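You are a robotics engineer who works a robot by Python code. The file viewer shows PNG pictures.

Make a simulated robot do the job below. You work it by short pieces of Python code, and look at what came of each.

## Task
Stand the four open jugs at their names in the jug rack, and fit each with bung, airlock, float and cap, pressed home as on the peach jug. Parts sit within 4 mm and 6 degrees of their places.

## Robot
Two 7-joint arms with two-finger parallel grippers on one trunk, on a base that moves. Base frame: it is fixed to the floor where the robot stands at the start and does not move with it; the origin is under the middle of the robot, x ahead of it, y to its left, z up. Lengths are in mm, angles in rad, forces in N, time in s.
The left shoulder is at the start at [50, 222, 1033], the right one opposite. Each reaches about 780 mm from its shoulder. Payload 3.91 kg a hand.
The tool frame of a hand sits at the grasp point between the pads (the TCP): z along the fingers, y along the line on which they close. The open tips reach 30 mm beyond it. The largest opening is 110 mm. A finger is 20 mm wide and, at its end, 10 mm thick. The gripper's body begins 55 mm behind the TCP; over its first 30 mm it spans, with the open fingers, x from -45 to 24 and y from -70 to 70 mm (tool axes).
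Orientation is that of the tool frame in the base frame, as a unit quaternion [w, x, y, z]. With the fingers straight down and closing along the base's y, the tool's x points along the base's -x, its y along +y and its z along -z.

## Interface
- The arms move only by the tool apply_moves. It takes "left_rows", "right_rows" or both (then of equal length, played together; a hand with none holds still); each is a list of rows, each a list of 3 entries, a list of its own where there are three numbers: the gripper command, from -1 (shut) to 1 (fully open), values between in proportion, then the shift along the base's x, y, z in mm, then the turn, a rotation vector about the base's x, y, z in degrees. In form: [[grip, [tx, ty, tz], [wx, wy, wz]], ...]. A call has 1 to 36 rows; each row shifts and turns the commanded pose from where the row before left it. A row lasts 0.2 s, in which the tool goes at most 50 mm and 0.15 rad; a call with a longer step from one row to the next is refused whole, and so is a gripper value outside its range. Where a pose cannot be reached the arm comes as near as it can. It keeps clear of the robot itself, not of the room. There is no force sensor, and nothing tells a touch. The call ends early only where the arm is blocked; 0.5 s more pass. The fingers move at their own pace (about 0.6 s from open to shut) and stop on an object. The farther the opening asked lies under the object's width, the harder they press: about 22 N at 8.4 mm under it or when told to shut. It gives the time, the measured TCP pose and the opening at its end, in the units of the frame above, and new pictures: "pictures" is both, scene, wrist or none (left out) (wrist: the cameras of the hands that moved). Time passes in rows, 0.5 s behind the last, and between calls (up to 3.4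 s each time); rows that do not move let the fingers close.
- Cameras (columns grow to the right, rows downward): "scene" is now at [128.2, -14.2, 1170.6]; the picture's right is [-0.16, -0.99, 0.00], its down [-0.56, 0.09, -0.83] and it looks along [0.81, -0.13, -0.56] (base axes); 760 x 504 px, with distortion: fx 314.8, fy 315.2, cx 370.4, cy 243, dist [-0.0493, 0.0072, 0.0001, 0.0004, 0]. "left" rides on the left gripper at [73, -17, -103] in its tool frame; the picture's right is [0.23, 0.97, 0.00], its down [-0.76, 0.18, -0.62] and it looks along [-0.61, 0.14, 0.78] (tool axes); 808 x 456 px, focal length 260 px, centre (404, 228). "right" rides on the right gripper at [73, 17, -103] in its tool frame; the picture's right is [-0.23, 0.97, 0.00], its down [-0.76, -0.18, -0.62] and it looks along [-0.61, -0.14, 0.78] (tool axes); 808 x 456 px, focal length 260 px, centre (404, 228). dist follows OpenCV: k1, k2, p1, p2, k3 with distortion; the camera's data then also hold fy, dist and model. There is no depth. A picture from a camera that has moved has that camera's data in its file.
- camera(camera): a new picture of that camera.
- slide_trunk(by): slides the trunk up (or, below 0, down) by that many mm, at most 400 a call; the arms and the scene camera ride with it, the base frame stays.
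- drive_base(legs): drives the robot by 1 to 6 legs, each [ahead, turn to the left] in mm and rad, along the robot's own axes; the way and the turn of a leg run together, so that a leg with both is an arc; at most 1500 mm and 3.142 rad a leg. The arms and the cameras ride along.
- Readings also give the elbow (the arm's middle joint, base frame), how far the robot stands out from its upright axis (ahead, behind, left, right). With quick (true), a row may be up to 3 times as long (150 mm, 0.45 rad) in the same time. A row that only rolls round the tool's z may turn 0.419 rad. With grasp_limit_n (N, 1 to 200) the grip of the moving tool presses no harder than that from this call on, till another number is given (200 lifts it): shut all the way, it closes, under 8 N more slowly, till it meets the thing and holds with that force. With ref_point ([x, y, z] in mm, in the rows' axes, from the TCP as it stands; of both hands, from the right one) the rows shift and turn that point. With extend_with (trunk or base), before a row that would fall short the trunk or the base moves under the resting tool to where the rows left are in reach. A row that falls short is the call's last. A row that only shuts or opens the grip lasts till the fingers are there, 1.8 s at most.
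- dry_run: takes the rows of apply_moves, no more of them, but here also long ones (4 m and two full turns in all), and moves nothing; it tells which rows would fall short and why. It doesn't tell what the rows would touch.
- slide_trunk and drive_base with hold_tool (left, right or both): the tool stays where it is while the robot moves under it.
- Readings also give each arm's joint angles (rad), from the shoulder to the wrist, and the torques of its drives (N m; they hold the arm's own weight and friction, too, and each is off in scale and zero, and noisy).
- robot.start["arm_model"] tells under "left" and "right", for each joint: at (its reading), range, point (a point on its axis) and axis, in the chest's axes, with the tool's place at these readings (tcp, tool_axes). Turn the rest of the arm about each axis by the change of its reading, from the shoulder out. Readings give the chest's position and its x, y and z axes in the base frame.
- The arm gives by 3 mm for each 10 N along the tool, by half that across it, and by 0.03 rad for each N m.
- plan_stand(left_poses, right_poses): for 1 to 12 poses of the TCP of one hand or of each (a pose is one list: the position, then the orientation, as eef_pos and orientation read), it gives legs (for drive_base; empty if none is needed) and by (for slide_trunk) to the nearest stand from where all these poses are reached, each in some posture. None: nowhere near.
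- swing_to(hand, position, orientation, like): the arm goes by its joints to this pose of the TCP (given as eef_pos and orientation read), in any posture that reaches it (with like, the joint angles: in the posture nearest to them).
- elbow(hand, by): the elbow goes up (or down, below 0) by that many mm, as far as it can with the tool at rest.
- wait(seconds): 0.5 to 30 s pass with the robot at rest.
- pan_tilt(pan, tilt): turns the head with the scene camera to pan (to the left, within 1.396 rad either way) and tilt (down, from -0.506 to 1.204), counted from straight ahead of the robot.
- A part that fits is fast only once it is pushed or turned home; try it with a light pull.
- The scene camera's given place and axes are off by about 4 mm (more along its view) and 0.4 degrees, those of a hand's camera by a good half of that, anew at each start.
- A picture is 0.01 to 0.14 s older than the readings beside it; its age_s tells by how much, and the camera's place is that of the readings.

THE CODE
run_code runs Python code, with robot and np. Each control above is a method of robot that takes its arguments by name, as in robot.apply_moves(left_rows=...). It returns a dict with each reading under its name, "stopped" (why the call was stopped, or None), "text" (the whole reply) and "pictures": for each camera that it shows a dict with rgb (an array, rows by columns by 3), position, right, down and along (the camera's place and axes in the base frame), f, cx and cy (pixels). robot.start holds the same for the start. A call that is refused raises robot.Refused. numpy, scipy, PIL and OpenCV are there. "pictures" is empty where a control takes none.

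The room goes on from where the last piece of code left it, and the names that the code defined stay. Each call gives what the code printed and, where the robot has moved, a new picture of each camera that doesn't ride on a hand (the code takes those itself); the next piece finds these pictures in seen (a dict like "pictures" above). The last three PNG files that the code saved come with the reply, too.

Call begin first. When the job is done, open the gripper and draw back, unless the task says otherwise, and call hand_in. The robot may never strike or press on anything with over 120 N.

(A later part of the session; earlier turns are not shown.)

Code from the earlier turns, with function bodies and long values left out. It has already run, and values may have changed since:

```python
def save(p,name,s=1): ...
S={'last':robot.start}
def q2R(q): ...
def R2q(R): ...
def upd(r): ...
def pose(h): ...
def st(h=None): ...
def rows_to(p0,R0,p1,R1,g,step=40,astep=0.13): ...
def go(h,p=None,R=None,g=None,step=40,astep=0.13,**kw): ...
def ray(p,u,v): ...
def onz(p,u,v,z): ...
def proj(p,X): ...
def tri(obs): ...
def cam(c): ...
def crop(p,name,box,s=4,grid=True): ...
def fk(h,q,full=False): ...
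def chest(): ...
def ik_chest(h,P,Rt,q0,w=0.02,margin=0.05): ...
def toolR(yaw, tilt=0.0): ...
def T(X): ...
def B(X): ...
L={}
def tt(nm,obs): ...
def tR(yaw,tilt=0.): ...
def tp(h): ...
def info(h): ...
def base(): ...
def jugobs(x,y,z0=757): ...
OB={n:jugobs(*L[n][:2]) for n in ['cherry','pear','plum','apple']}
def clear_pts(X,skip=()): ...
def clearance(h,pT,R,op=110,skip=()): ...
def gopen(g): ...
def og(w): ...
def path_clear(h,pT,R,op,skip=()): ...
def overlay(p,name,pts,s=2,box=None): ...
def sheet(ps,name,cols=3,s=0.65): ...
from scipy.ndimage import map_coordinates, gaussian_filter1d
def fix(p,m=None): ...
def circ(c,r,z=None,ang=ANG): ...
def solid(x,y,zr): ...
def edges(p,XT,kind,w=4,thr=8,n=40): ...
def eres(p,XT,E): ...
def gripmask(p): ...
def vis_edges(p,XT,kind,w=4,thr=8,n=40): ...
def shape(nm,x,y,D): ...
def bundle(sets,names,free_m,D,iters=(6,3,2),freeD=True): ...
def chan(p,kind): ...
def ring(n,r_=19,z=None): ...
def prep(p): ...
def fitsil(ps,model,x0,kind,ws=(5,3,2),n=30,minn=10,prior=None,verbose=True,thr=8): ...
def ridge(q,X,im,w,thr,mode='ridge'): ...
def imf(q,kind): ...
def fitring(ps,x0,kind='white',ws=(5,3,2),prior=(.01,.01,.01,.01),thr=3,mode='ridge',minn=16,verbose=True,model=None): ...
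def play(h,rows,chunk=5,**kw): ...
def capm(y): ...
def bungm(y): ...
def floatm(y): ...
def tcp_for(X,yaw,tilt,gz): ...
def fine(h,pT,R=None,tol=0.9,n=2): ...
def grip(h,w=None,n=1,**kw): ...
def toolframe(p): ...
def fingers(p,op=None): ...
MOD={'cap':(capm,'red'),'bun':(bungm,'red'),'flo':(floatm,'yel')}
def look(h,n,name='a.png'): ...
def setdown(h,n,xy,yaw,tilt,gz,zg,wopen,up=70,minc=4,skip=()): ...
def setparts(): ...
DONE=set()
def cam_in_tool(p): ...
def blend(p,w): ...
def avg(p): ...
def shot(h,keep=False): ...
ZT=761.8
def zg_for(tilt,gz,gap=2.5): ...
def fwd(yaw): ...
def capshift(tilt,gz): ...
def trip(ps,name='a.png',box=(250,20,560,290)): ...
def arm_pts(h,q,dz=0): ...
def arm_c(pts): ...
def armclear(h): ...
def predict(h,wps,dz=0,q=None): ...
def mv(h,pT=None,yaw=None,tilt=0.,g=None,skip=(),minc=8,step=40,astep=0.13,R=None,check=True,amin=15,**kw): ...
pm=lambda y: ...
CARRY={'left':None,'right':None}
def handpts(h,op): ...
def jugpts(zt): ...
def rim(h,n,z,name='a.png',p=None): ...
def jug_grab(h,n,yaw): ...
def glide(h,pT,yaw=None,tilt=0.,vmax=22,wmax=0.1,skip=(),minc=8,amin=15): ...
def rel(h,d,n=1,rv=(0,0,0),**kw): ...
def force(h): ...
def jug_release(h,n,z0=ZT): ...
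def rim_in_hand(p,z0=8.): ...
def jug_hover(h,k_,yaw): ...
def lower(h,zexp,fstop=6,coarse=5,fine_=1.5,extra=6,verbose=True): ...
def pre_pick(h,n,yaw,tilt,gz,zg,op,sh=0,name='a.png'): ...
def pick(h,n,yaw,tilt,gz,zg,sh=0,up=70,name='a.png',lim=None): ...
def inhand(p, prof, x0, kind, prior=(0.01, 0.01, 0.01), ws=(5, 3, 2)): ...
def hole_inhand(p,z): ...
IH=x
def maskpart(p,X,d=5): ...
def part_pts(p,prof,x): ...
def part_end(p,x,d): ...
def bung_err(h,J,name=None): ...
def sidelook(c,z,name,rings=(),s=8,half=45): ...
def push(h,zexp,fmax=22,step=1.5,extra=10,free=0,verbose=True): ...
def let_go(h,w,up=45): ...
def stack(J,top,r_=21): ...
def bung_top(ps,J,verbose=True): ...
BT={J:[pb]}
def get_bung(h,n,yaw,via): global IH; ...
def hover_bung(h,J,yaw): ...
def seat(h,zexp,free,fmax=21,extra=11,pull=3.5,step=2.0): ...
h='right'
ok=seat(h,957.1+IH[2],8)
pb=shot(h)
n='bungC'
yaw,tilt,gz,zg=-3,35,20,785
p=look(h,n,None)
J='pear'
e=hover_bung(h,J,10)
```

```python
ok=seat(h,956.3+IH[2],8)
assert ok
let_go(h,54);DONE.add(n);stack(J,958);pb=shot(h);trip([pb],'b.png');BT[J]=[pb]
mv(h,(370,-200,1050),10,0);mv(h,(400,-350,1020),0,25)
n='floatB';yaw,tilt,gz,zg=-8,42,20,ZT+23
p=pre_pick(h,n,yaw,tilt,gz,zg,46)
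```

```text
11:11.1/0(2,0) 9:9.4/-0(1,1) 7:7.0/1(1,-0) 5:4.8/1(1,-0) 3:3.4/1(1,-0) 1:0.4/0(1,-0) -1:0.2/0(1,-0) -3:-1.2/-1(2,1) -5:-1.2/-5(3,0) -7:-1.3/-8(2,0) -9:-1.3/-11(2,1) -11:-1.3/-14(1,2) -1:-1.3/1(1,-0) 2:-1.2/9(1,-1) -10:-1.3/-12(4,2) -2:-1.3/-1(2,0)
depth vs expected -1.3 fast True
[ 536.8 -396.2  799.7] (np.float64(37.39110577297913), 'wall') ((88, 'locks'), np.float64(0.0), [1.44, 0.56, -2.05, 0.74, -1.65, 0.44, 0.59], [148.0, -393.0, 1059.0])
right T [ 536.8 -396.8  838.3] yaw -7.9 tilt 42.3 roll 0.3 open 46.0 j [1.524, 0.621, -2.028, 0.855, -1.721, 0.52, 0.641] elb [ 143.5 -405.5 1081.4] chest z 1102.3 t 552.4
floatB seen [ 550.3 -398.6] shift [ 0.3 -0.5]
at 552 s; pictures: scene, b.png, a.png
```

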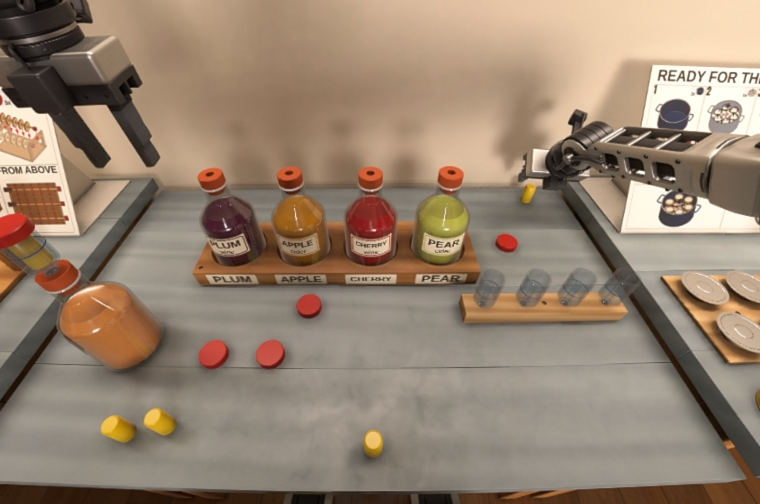

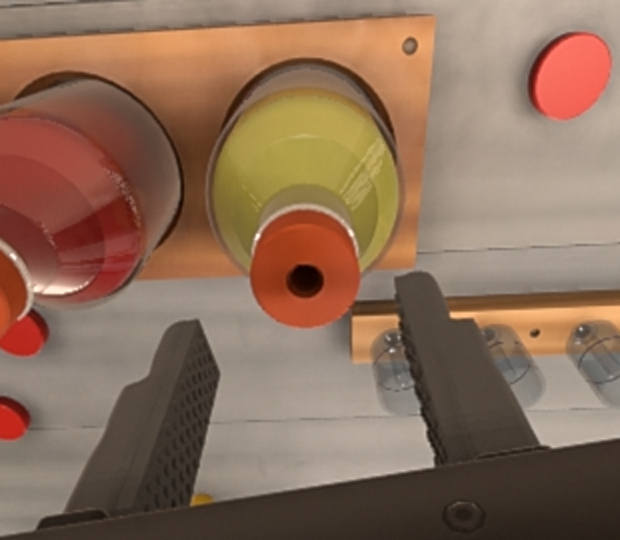

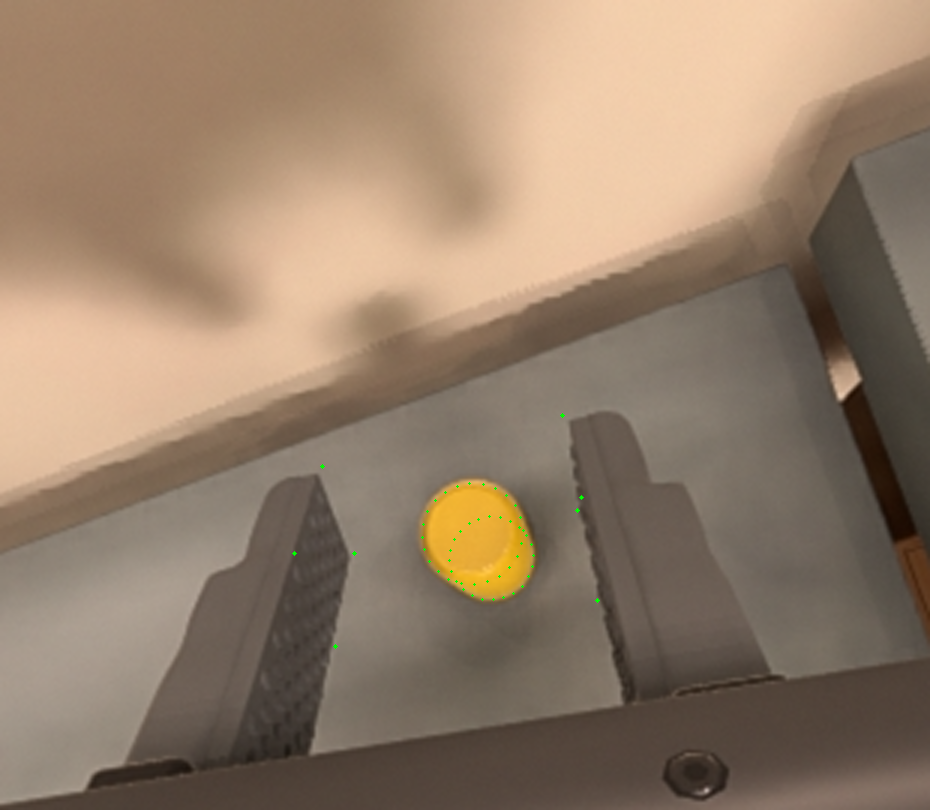

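```python
def centre_on(h,n,lateral_only=True,tol=.6,it=3):
    m,kd=MOD[n[:3]]
    for i in range(it):
        p=shot(h);x=fitsil([p],m,L[n][:2],kd,ws=(5,3,2),n=60,verbose=False);L[n][:2]=x
        P,M=toolframe(p);d=np.r_[x,P[2]-15]-P;ey=d@M[:,1]
        e=ey*M[:,1] if lateral_only else d
        e[2]=0;print('  centre',e.round(2).tolist())
        if np.linalg.norm(e)<tol: break
        rel(h,e*.8)
    return p
tg=tcp_for(np.r_[L[n][:2],zg],yaw,tilt,gz)
mv(h,tg+[0,0,8],yaw,tilt,step=15,minc=3,skip=(n,));mv(h,tg,yaw,tilt,minc=3,skip=(n,));p1=centre_on(h,n)
print('open',grip(h,grasp_limit_n=7));p2=shot(h);OB.pop(n);zh=toolframe(p2)[0][2]
rel(h,[0,0,80],5);p3=shot(h);trip([p1,p2,p3],'b.png')
assert 18<S['last']['right_opening']<24
t2=tcp_for([416,-385,zg],-3,tilt,gz);t2[2]=zh
mv(h,t2+[0,0,70],-3,tilt);mv(h,t2+[0,0,7],-3,tilt,step=20);print(fine(h,t2+[0,0,7],tR(-3,tilt)))
z,f=lower(h,zh,fstop=3,fine_=1,extra=2.5);pz=shot(h);print(toolframe(pz)[0][2]-zh);trip([p3,pz])
```

```text
centre [0.28, 1.96, 0.0]
  centre [-0.09, -0.67, 0.0]
  centre [0.03, 0.19, 0.0]
open 22.1
[-0.4  0.6  0.7]
[(804.1, 802.4, [-0.9, -0.5, 0.7]), (803.1, 801.8, [-0.5, -1.0, 0.4]), (802.1, 801.2, [1.0, -0.8, -1.1]), (801.1, 801.1, [2.7, -0.4, -5.1])]
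-0.8544797428537549
at 564 s; pictures: scene, b.png, a.png
```

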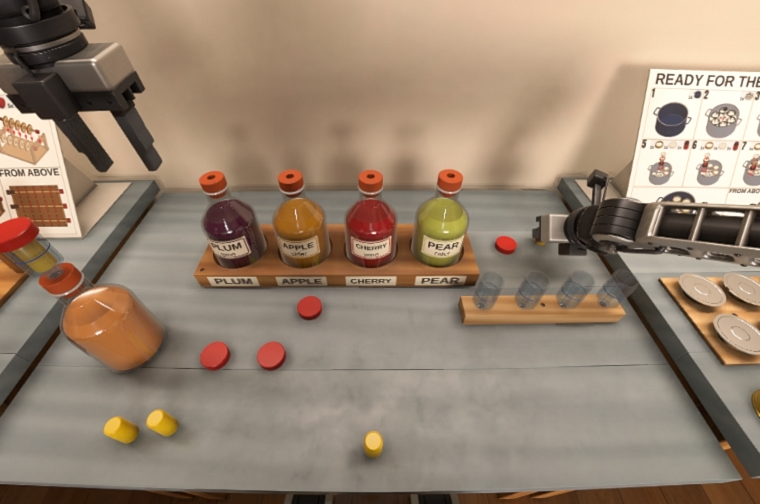

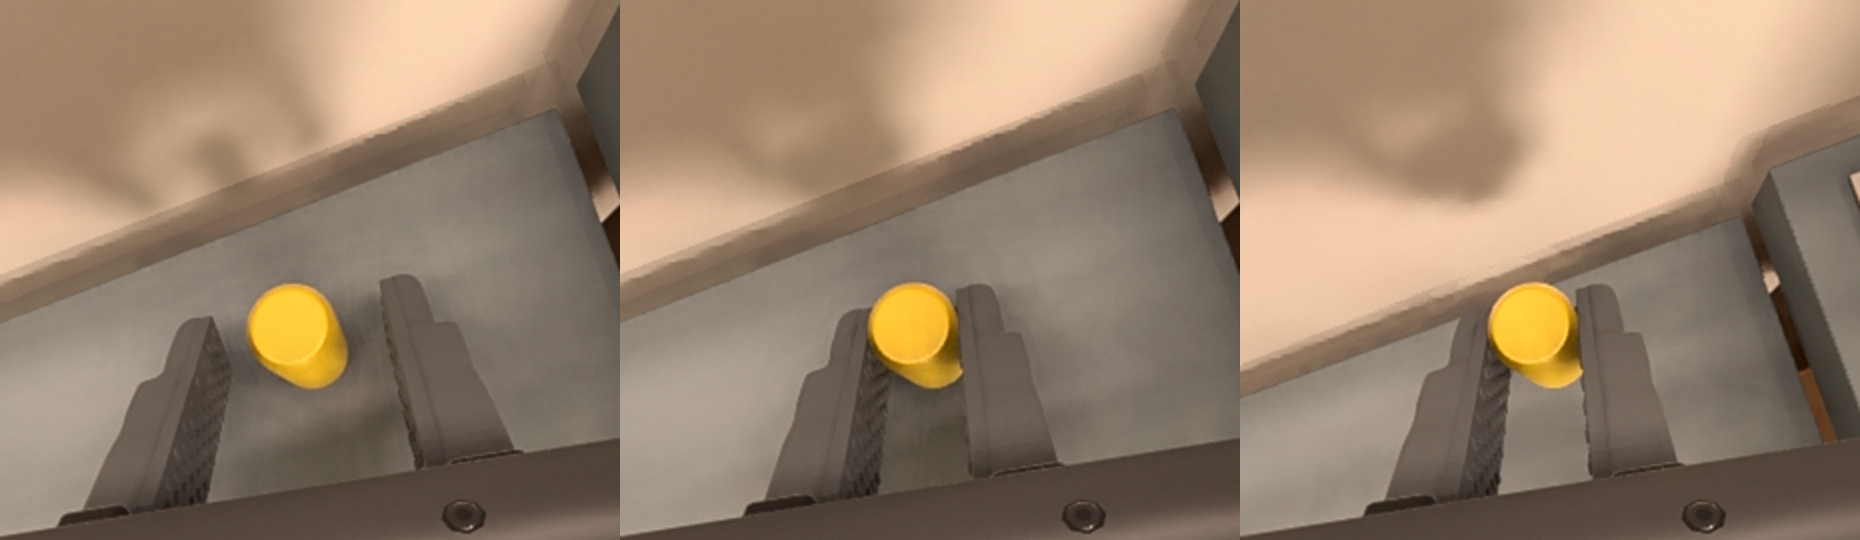

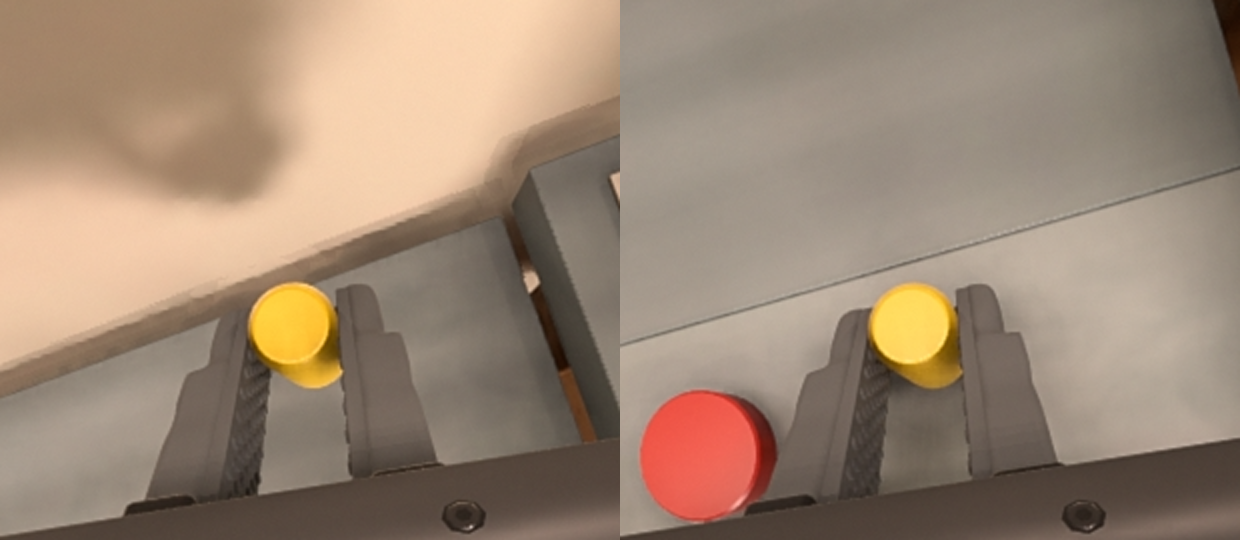

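```python
rel(h,[0,0,.7]);grip(h,32);grip(h,46,grasp_limit_n=200);rel(h,[0,0,70],5);L[n][:2]=[416,-385]
p=look(h,n,'b.png');setparts()
mv(h,(340,-330,980),0,15,g=og(70));upd(robot.slide_trunk(by=60))
AV=[]
for p_,y_,t_ in[((250,-315,930),0,0),((250,-280,905),0,0),((200,-300,930),60,0),((230,-330,930),-60,0),((220,-220,930),90,0),((250,-400,920),20,0)]:
    try: mv(h,p_,y_,t_,minc=8);AV.append(shot(h))
    except Exception as ex: print(p_,ex)
sheet([q['rgb'][0:290,150:690].astype(np.uint8) for q in AV],'a.png',2,1.5)
```

```text
floatB seen [ 419.4 -384.9] shift [3.4 0.1]
at 589 s; pictures: scene, b.png, a.png
```

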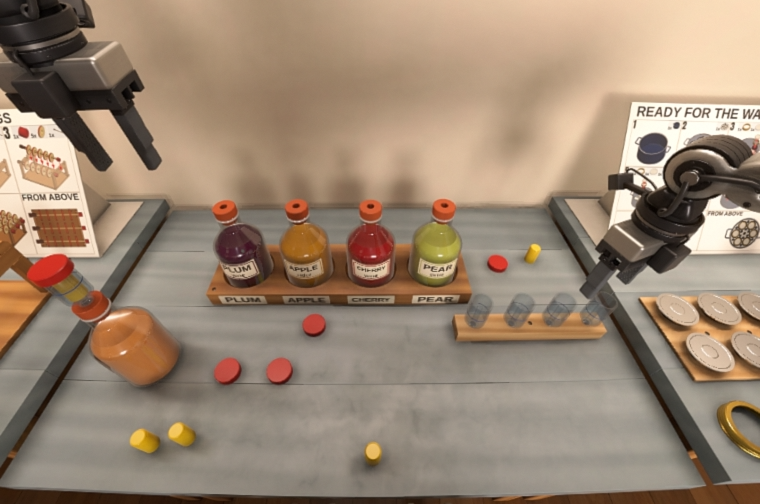

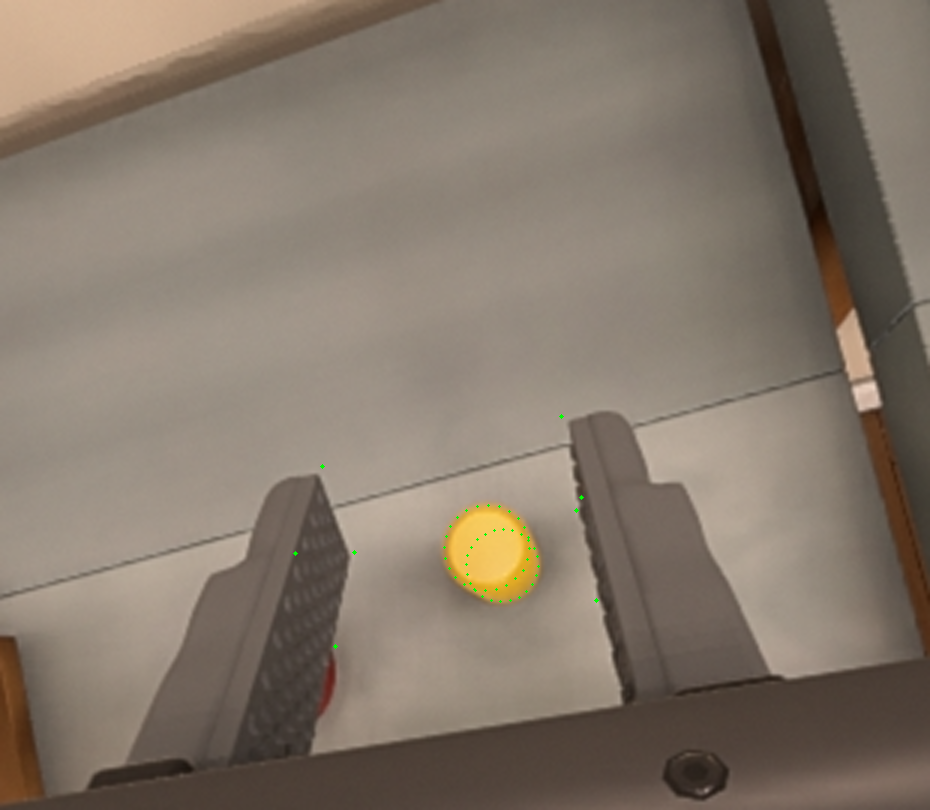

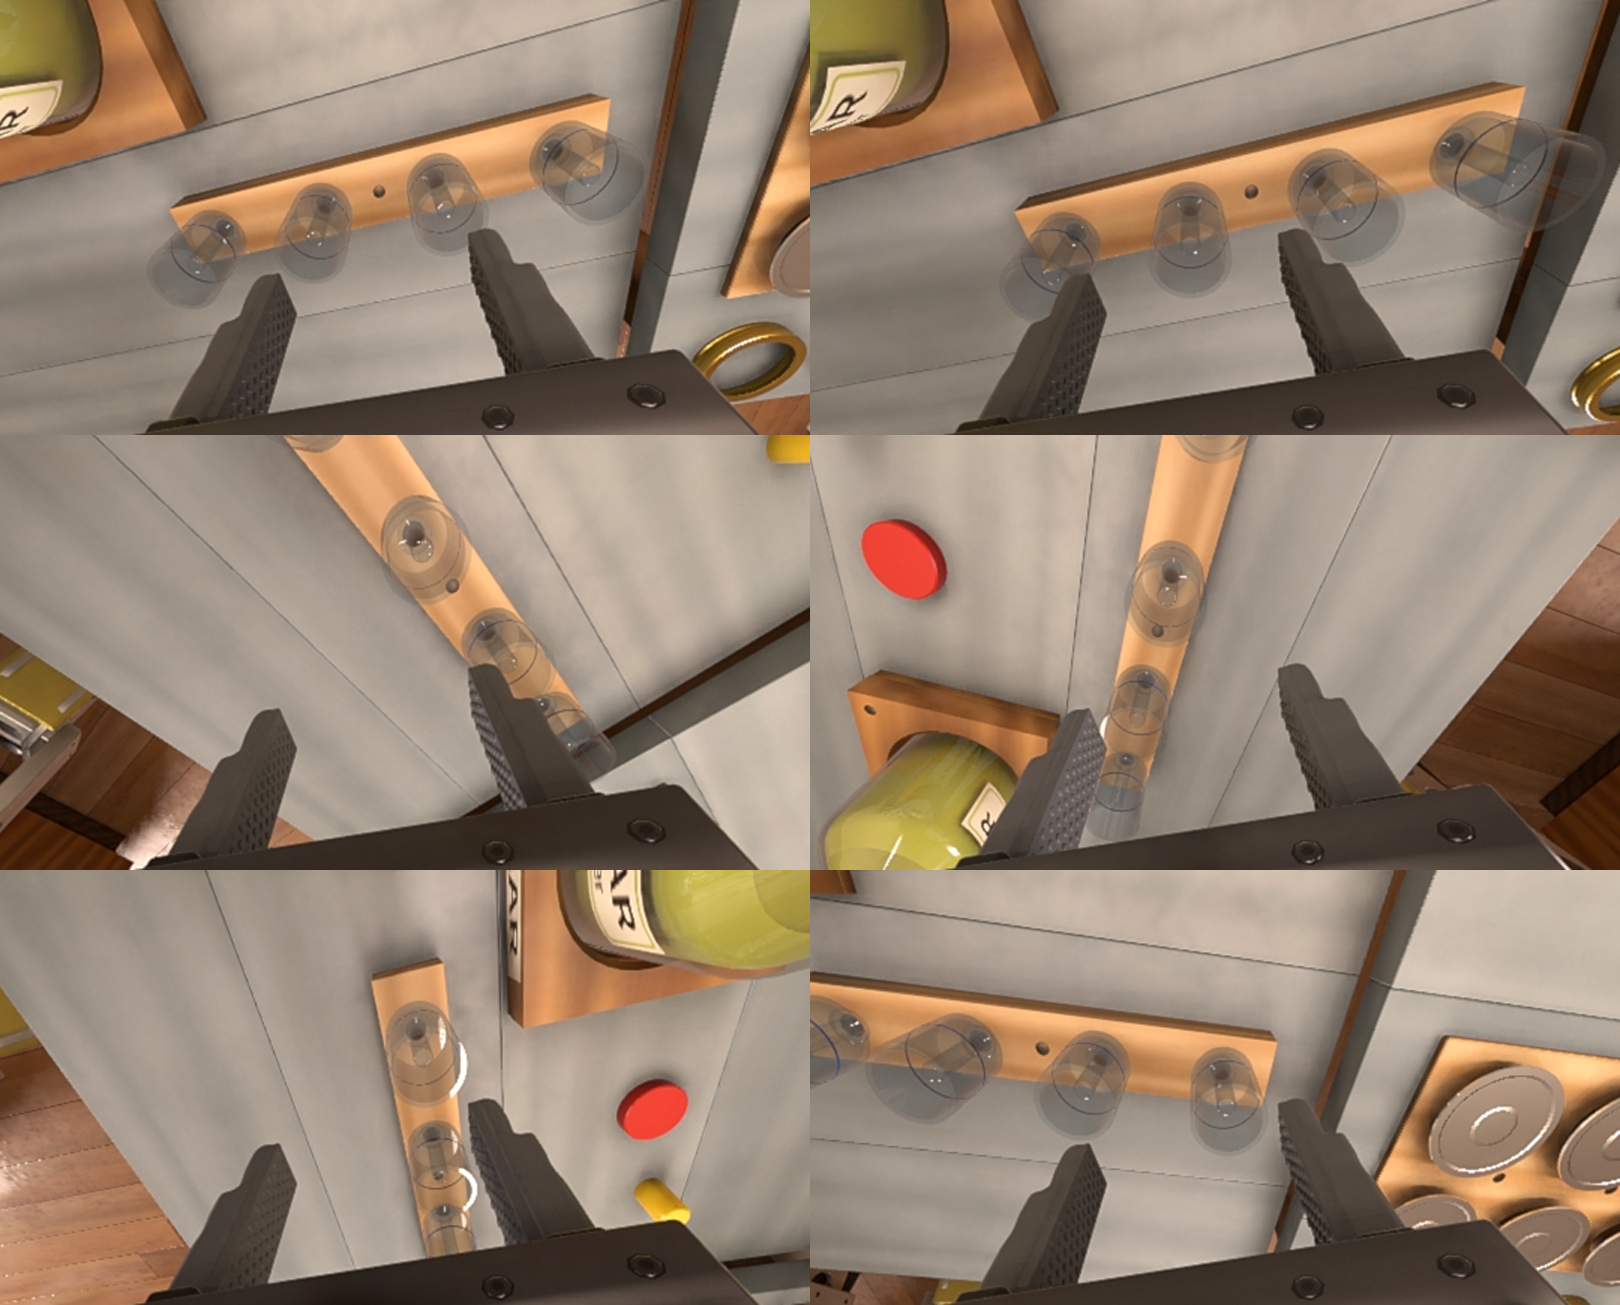

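```python
def ridge(q,X,im,w,thr,mode='ridge'):
    uv=proj(q,B(X));tg=np.roll(uv,-1,0)-np.roll(uv,1,0);tg/=np.linalg.norm(tg,axis=1)[:,None];nn=np.c_[tg[:,1],-tg[:,0]]
    nn*=np.sign(((uv-uv.mean(0))*nn).sum())
    t=np.arange(-w-3,w+3.01,.25);out=[]
    for i in range(len(X)):
        Q=uv[i]+t[:,None]*nn[i]
        if Q[:,0].min()<1 or Q[:,1].min()<1 or Q[:,0].max()>im.shape[1]-2 or Q[:,1].max()>im.shape[0]-2: continue
        if 'mask' in q and q['mask'][int(uv[i,1]),int(uv[i,0])]: continue
        v=np.mean([map_coordinates(im,[Q[:,1]+o*tg[i,1],Q[:,0]+o*tg[i,0]],order=1) for o in(-1,0,1)],0)
        if mode=='ridge': g=-gaussian_filter1d(v,5,order=2,mode='nearest')*16
        elif mode=='thin':
            v=gaussian_filter1d(v,1.5,mode='nearest');g=np.minimum(v-np.roll(v,7),v-np.roll(v,-7));g=gaussian_filter1d(g,1.5)
        elif mode=='abs': g=abs(gaussian_filter1d(v,3,order=1,mode='nearest'))*4
        else: g=-gaussian_filter1d(v,3,order=1,mode='nearest')*4
        j=12+np.argmax(g[12:-12])
        if g[j]<thr or j in(12,len(g)-13): continue
        dj=.5*(g[j-1]-g[j+1])/(g[j-1]-2*g[j]+g[j+1])
        out.append(np.r_[i,nn[i],uv[i]+(t[j]+.25*dj)*nn[i]])
    return np.array(out)
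AL={}
for i,y_ in enumerate((-210,-280,-350,-420)):
    AL[i]=fitring(AV,[250,y_,826,17.3],'blue',mode='thin',ws=(6,4,2),thr=5,minn=12,prior=(.01,.01,.01,1))
def lockrings(c,zr): return [circ(c,r_,zr+d)[::4] for d,r_ in((0,17.3),(31,17.3),(-25,17.3),(-39,6),(10,4.5))]
overlay(fix(AV[1]),'a.png',sum([lockrings(AL[i],AL[i][2]) for i in(1,2,3)],[]),5,(360,60,690,210))
overlay(fix(AV[5]),'b.png',sum([lockrings(AL[i],AL[i][2]) for i in(1,2,3)],[]),5,(170,80,480,200))
crop(AV[1],'c.png',(360,60,690,210),5,False)
```

```text
[244.29, -209.99, 825.56, 18.15] views 5 n 134 med 0.45
[244.73, -280.38, 825.85, 18.24] views 6 n 177 med 0.3
[244.93, -350.73, 826.22, 18.2] views 6 n 135 med 0.21
[244.81, -421.11, 825.99, 18.16] views 3 n 91 med 0.17
at 589 s; pictures: a.png, b.png, c.png
```

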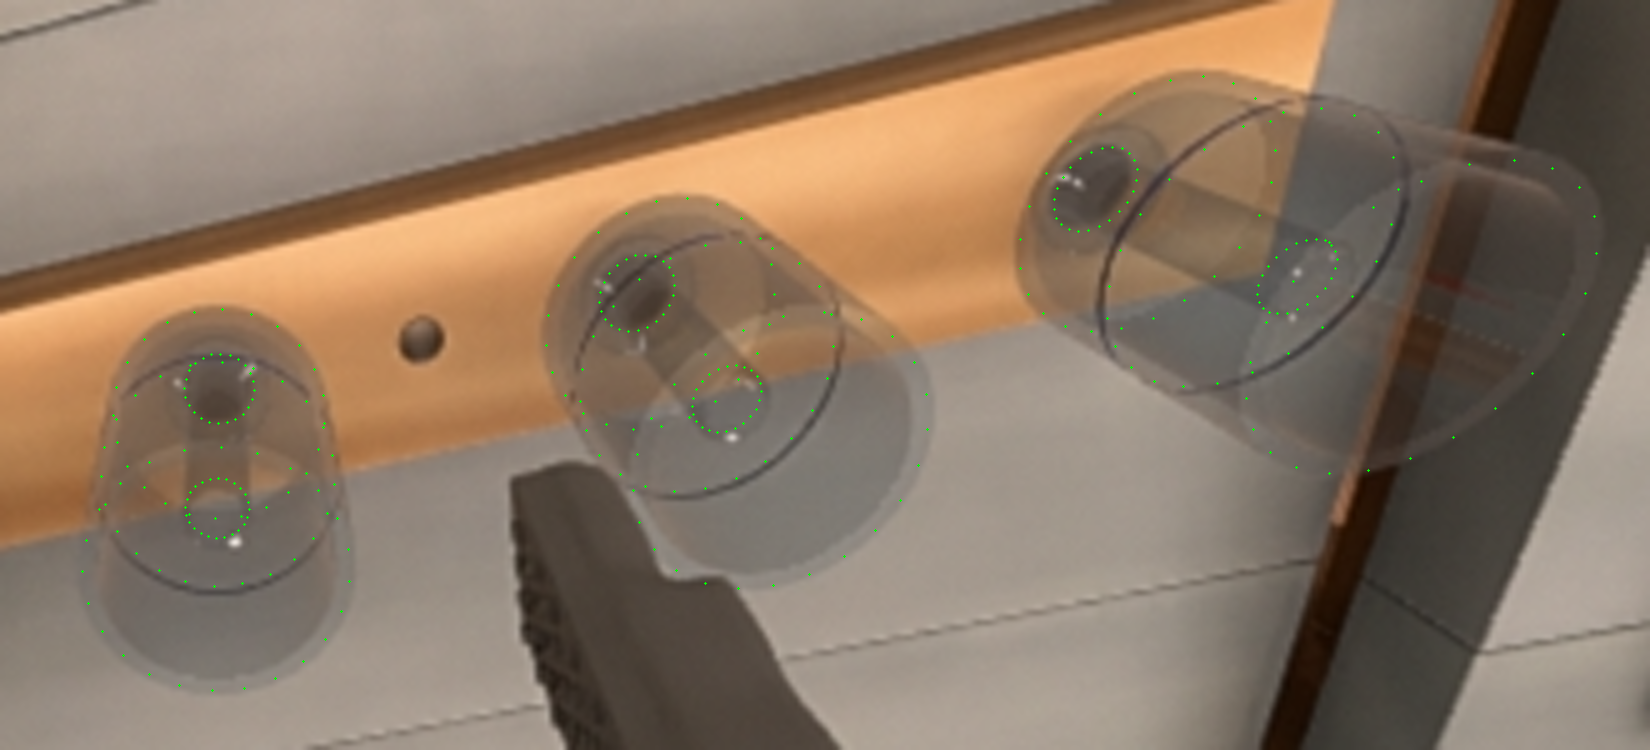

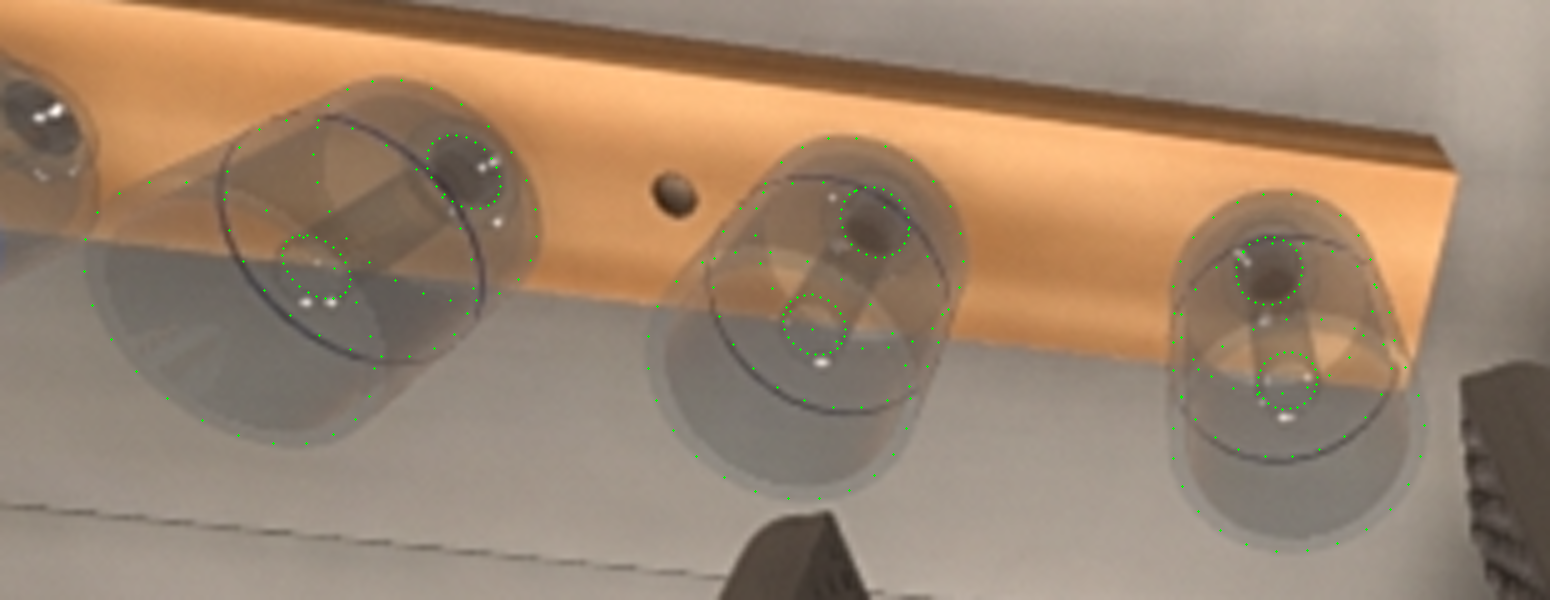

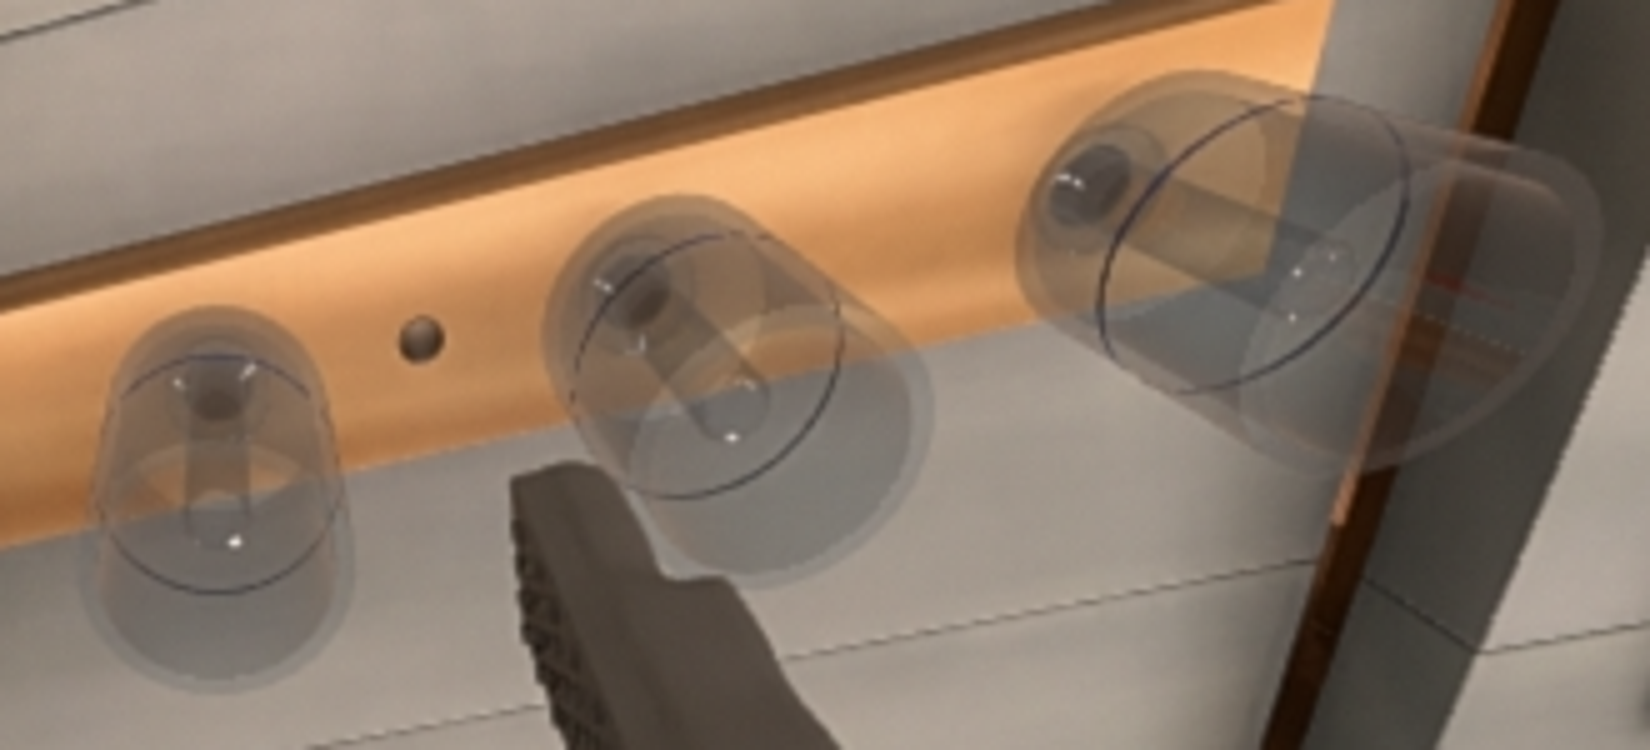

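```python
OB.pop('locks')
for i in AL: OB['lock%d'%i]=[(AL[i][0],AL[i][1],19,859)]
OB['stand']=[(245,y,22,789) for y in range(-195,-440,-20)]
def ring_at(p,c,z,prior=(.01,.01,30,30),ws=(5,3,2),r_=18.2):
    return fitring([p],[c[0],c[1],z,r_],'blue',mode='thin',ws=ws,thr=4,minn=6,prior=prior,verbose=False,model=lambda y:circ(y[:3],y[3]))
def get_lock(h,i,yaw,tilt=0,name='a.png'):
    global IHL,AX
    n='lock%d'%i;gz=14;c=AL[i][:2].copy();R=tR(yaw,tilt)
    tg=tcp_for([*c,844],yaw,tilt,gz);print(clearance(h,tg,R,52,skip=(n,)))
    mv(h,tg+[0,0,50],yaw,tilt,g=og(52));mv(h,tg+[0,0,10],yaw,tilt,step=20,skip=(n,),minc=4);mv(h,tg,yaw,tilt,skip=(n,),minc=4);fine(h,tg,R,tol=1.5,n=1)
    for it in range(3):
        p1=shot(h);x=ring_at(p1,c,825.9);P,M=toolframe(p1);e=np.r_[x[:2],844]-(P+gz*M[:,2]);e[2]=0;print('  centre',e.round(2).tolist())
        if np.linalg.norm(e)<.8: break
        rel(h,e*.8)
    print('open',grip(h,n=2));p2=shot(h);P,M=toolframe(p2);x=ring_at(p2,x,825.9)
    IHL=M.T@(x[:3]-P);AX=M.T@np.array([0,0,1.]);print('ring in hand',IHL.round(2).tolist(),'axis',AX.round(4).tolist())
    OB.pop(n);f0=force(h)
    for dz in(4,6,10,15): x=rel(h,[0,0,dz],3);print('  up',x,(force(h)-f0).round(0))
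    rel(h,[0,0,25],3);p3=shot(h)
    CARRY[h]=np.array([IHL+AX*d+np.array([a,b,0])*r_ for d,r_ in((-25,18),(-65,6)) for a,b in((1,0),(-1,0),(0,1),(0,-1))])
    trip([p1,p2,p3],name,(300,40,500,240));return p1,p2,p3
h='right'
p1,p2,p3=get_lock(h,3,10)
crop(p3,'b.png',(350,90,460,230),8,False)
sc=sidelook(tp(h),tp(h)[2]-50,'c.png',s=8,half=45)
```

```text
(np.float64(4.408144969032179), 'lock2')
Traceback (most recent call last):
  File "code72", line 24, in <module>
    p1,p2,p3=get_lock(h,3,10)
             ~~~~~~~~^^^^^^^^
  File "code72", line 11, in get_lock
    mv(h,tg+[0,0,50],yaw,tilt,g=og(52));mv(h,tg+[0,0,10],yaw,tilt,step=20,skip=(n,),minc=4);mv(h,tg,yaw,tilt,skip=(n,),minc=4);fine(h,tg,R,tol=1.5,n=1)
                                                                                            ~~^^^^^^^^^^^^^^^^^^^^^^^^^^^^^^^^
  File "code37", line 9, in mv
    if c[0]<minc: raise Exception('too close %s'%(c,))
                  ^^^^^^^^^^^^^^^^^^^^^^^^^^^^^^^^^^^^
Exception: too close (np.float64(3.1281412387018994), 'lock2')
at 590 s; pictures: scene
```

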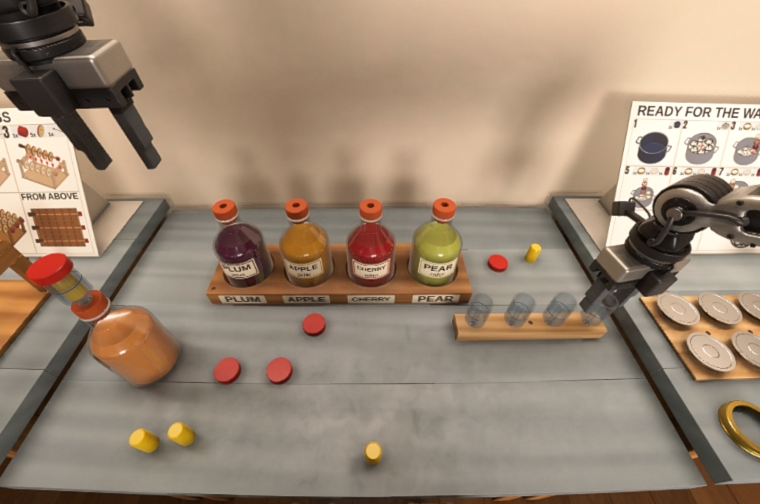

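```python
rel(h,[0,0,40],3)
p1,p2,p3=get_lock(h,3,55)
crop(p3,'b.png',(350,90,460,230),8,False)
sc=sidelook(tp(h),tp(h)[2]-50,'c.png',s=8,half=45)
```

```text
(np.float64(28.91326280418871), 'lock2')
  centre [0.75, -0.59, 0.0]
  centre [0.53, -0.77, 0.0]
  centre [0.28, 0.33, 0.0]
open 35.3
ring in hand [0.66, 0.11, 30.91] axis [-0.0002, -0.0014, -1.0]
  up [ 244.3 -422.3  860.6] [ 0. -0.  1.]
  up [ 245.5 -422.   867.1] [-1. -1.  2.]
  up [ 245.8 -421.6  877.6] [-0. -1.  1.]
  up [ 245.  -421.5  892.7] [ 1.  1. -0.]
at 602 s; pictures: scene, a.png, b.png, c.png
```

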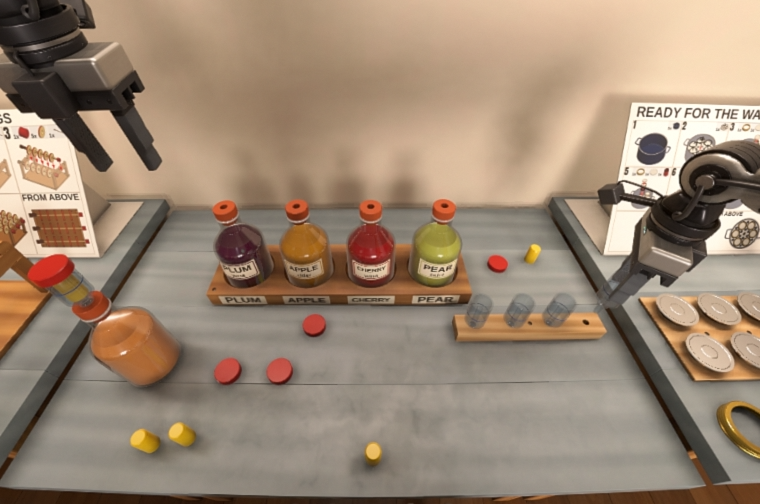

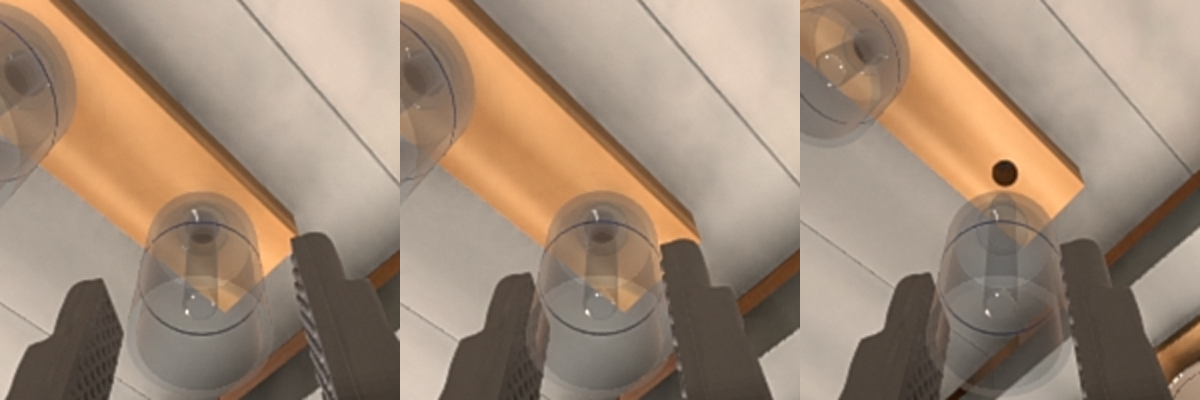

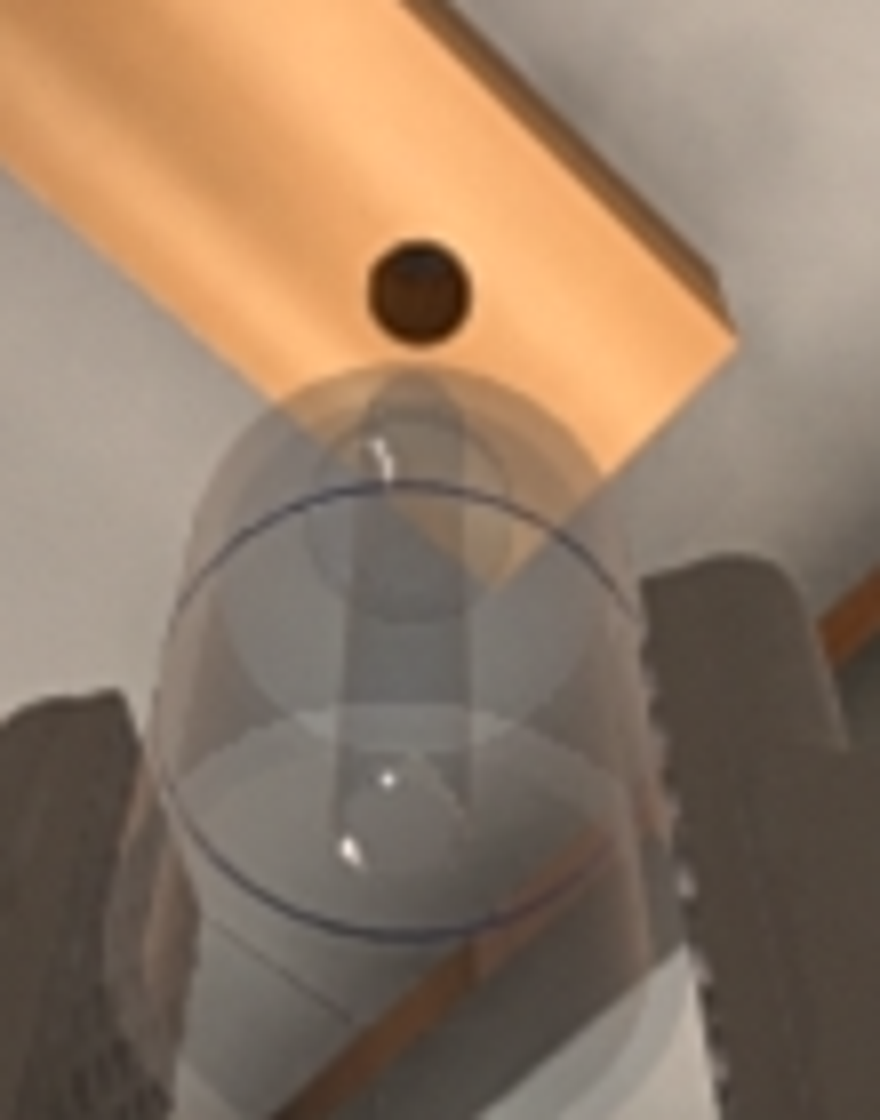

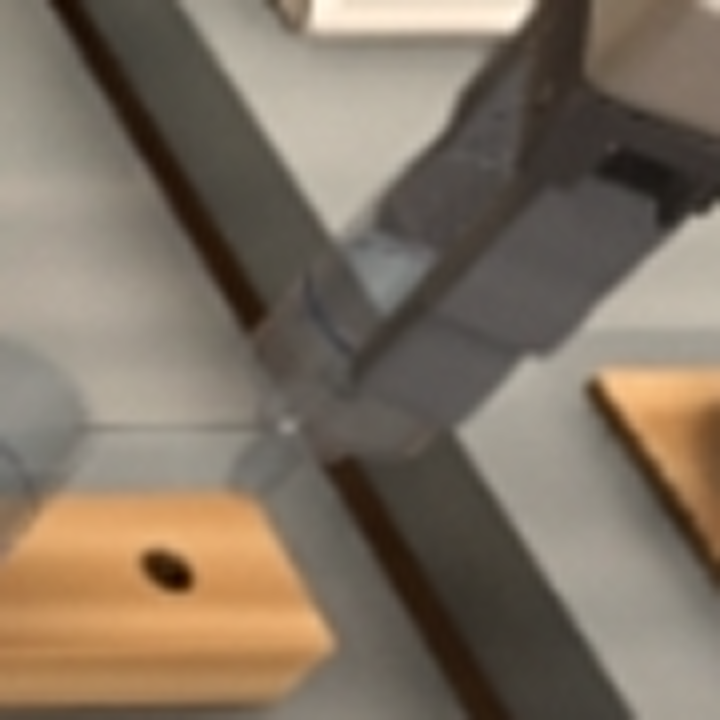

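```python
def lock_pt(p,d):
    P,M=toolframe(p);return P+M@(IHL+AX*d)
def lock_model(p):
    return [circ(lock_pt(p,d),r_)[::(4 if r_>10 else 8)] for d,r_ in((0,18.2),(-25,18),(-39,8.5),(-57,5),(-62,3))]
J='pear';yaw=10
mv(h,[250,-380,1060],40,0);mv(h,[*L[J][:2],957+62+31+25],yaw,0);info(h)
p=shot(h);x=ring_at(p,lock_pt(p,0),lock_pt(p,0)[2]);print('ring',x,lock_pt(p,0))
overlay(fix(p),'a.png',lock_model(p)+[circ(L[J],6,956.5)[::8]],8,(350,80,460,220));crop(p,'b.png',(350,80,460,220),8,False)
sc=sidelook(L[J],995,'c.png',lock_model(p),s=10,half=45)
```

```text
right T [ 371.7 -151.5 1074.1] yaw 9.6 tilt -0.2 roll -0.1 open 35.3 j [1.955, 0.379, -1.888, 1.227, -1.176, 1.545, 0.618] elb [ 153.2 -340.6 1267.4] chest z 1166.6 t 605.9
ring [ 372.  -152.3 1043.1   18.2] [ 371.9 -152.3 1043.1]
at 606 s; pictures: scene, a.png, b.png, c.png
```

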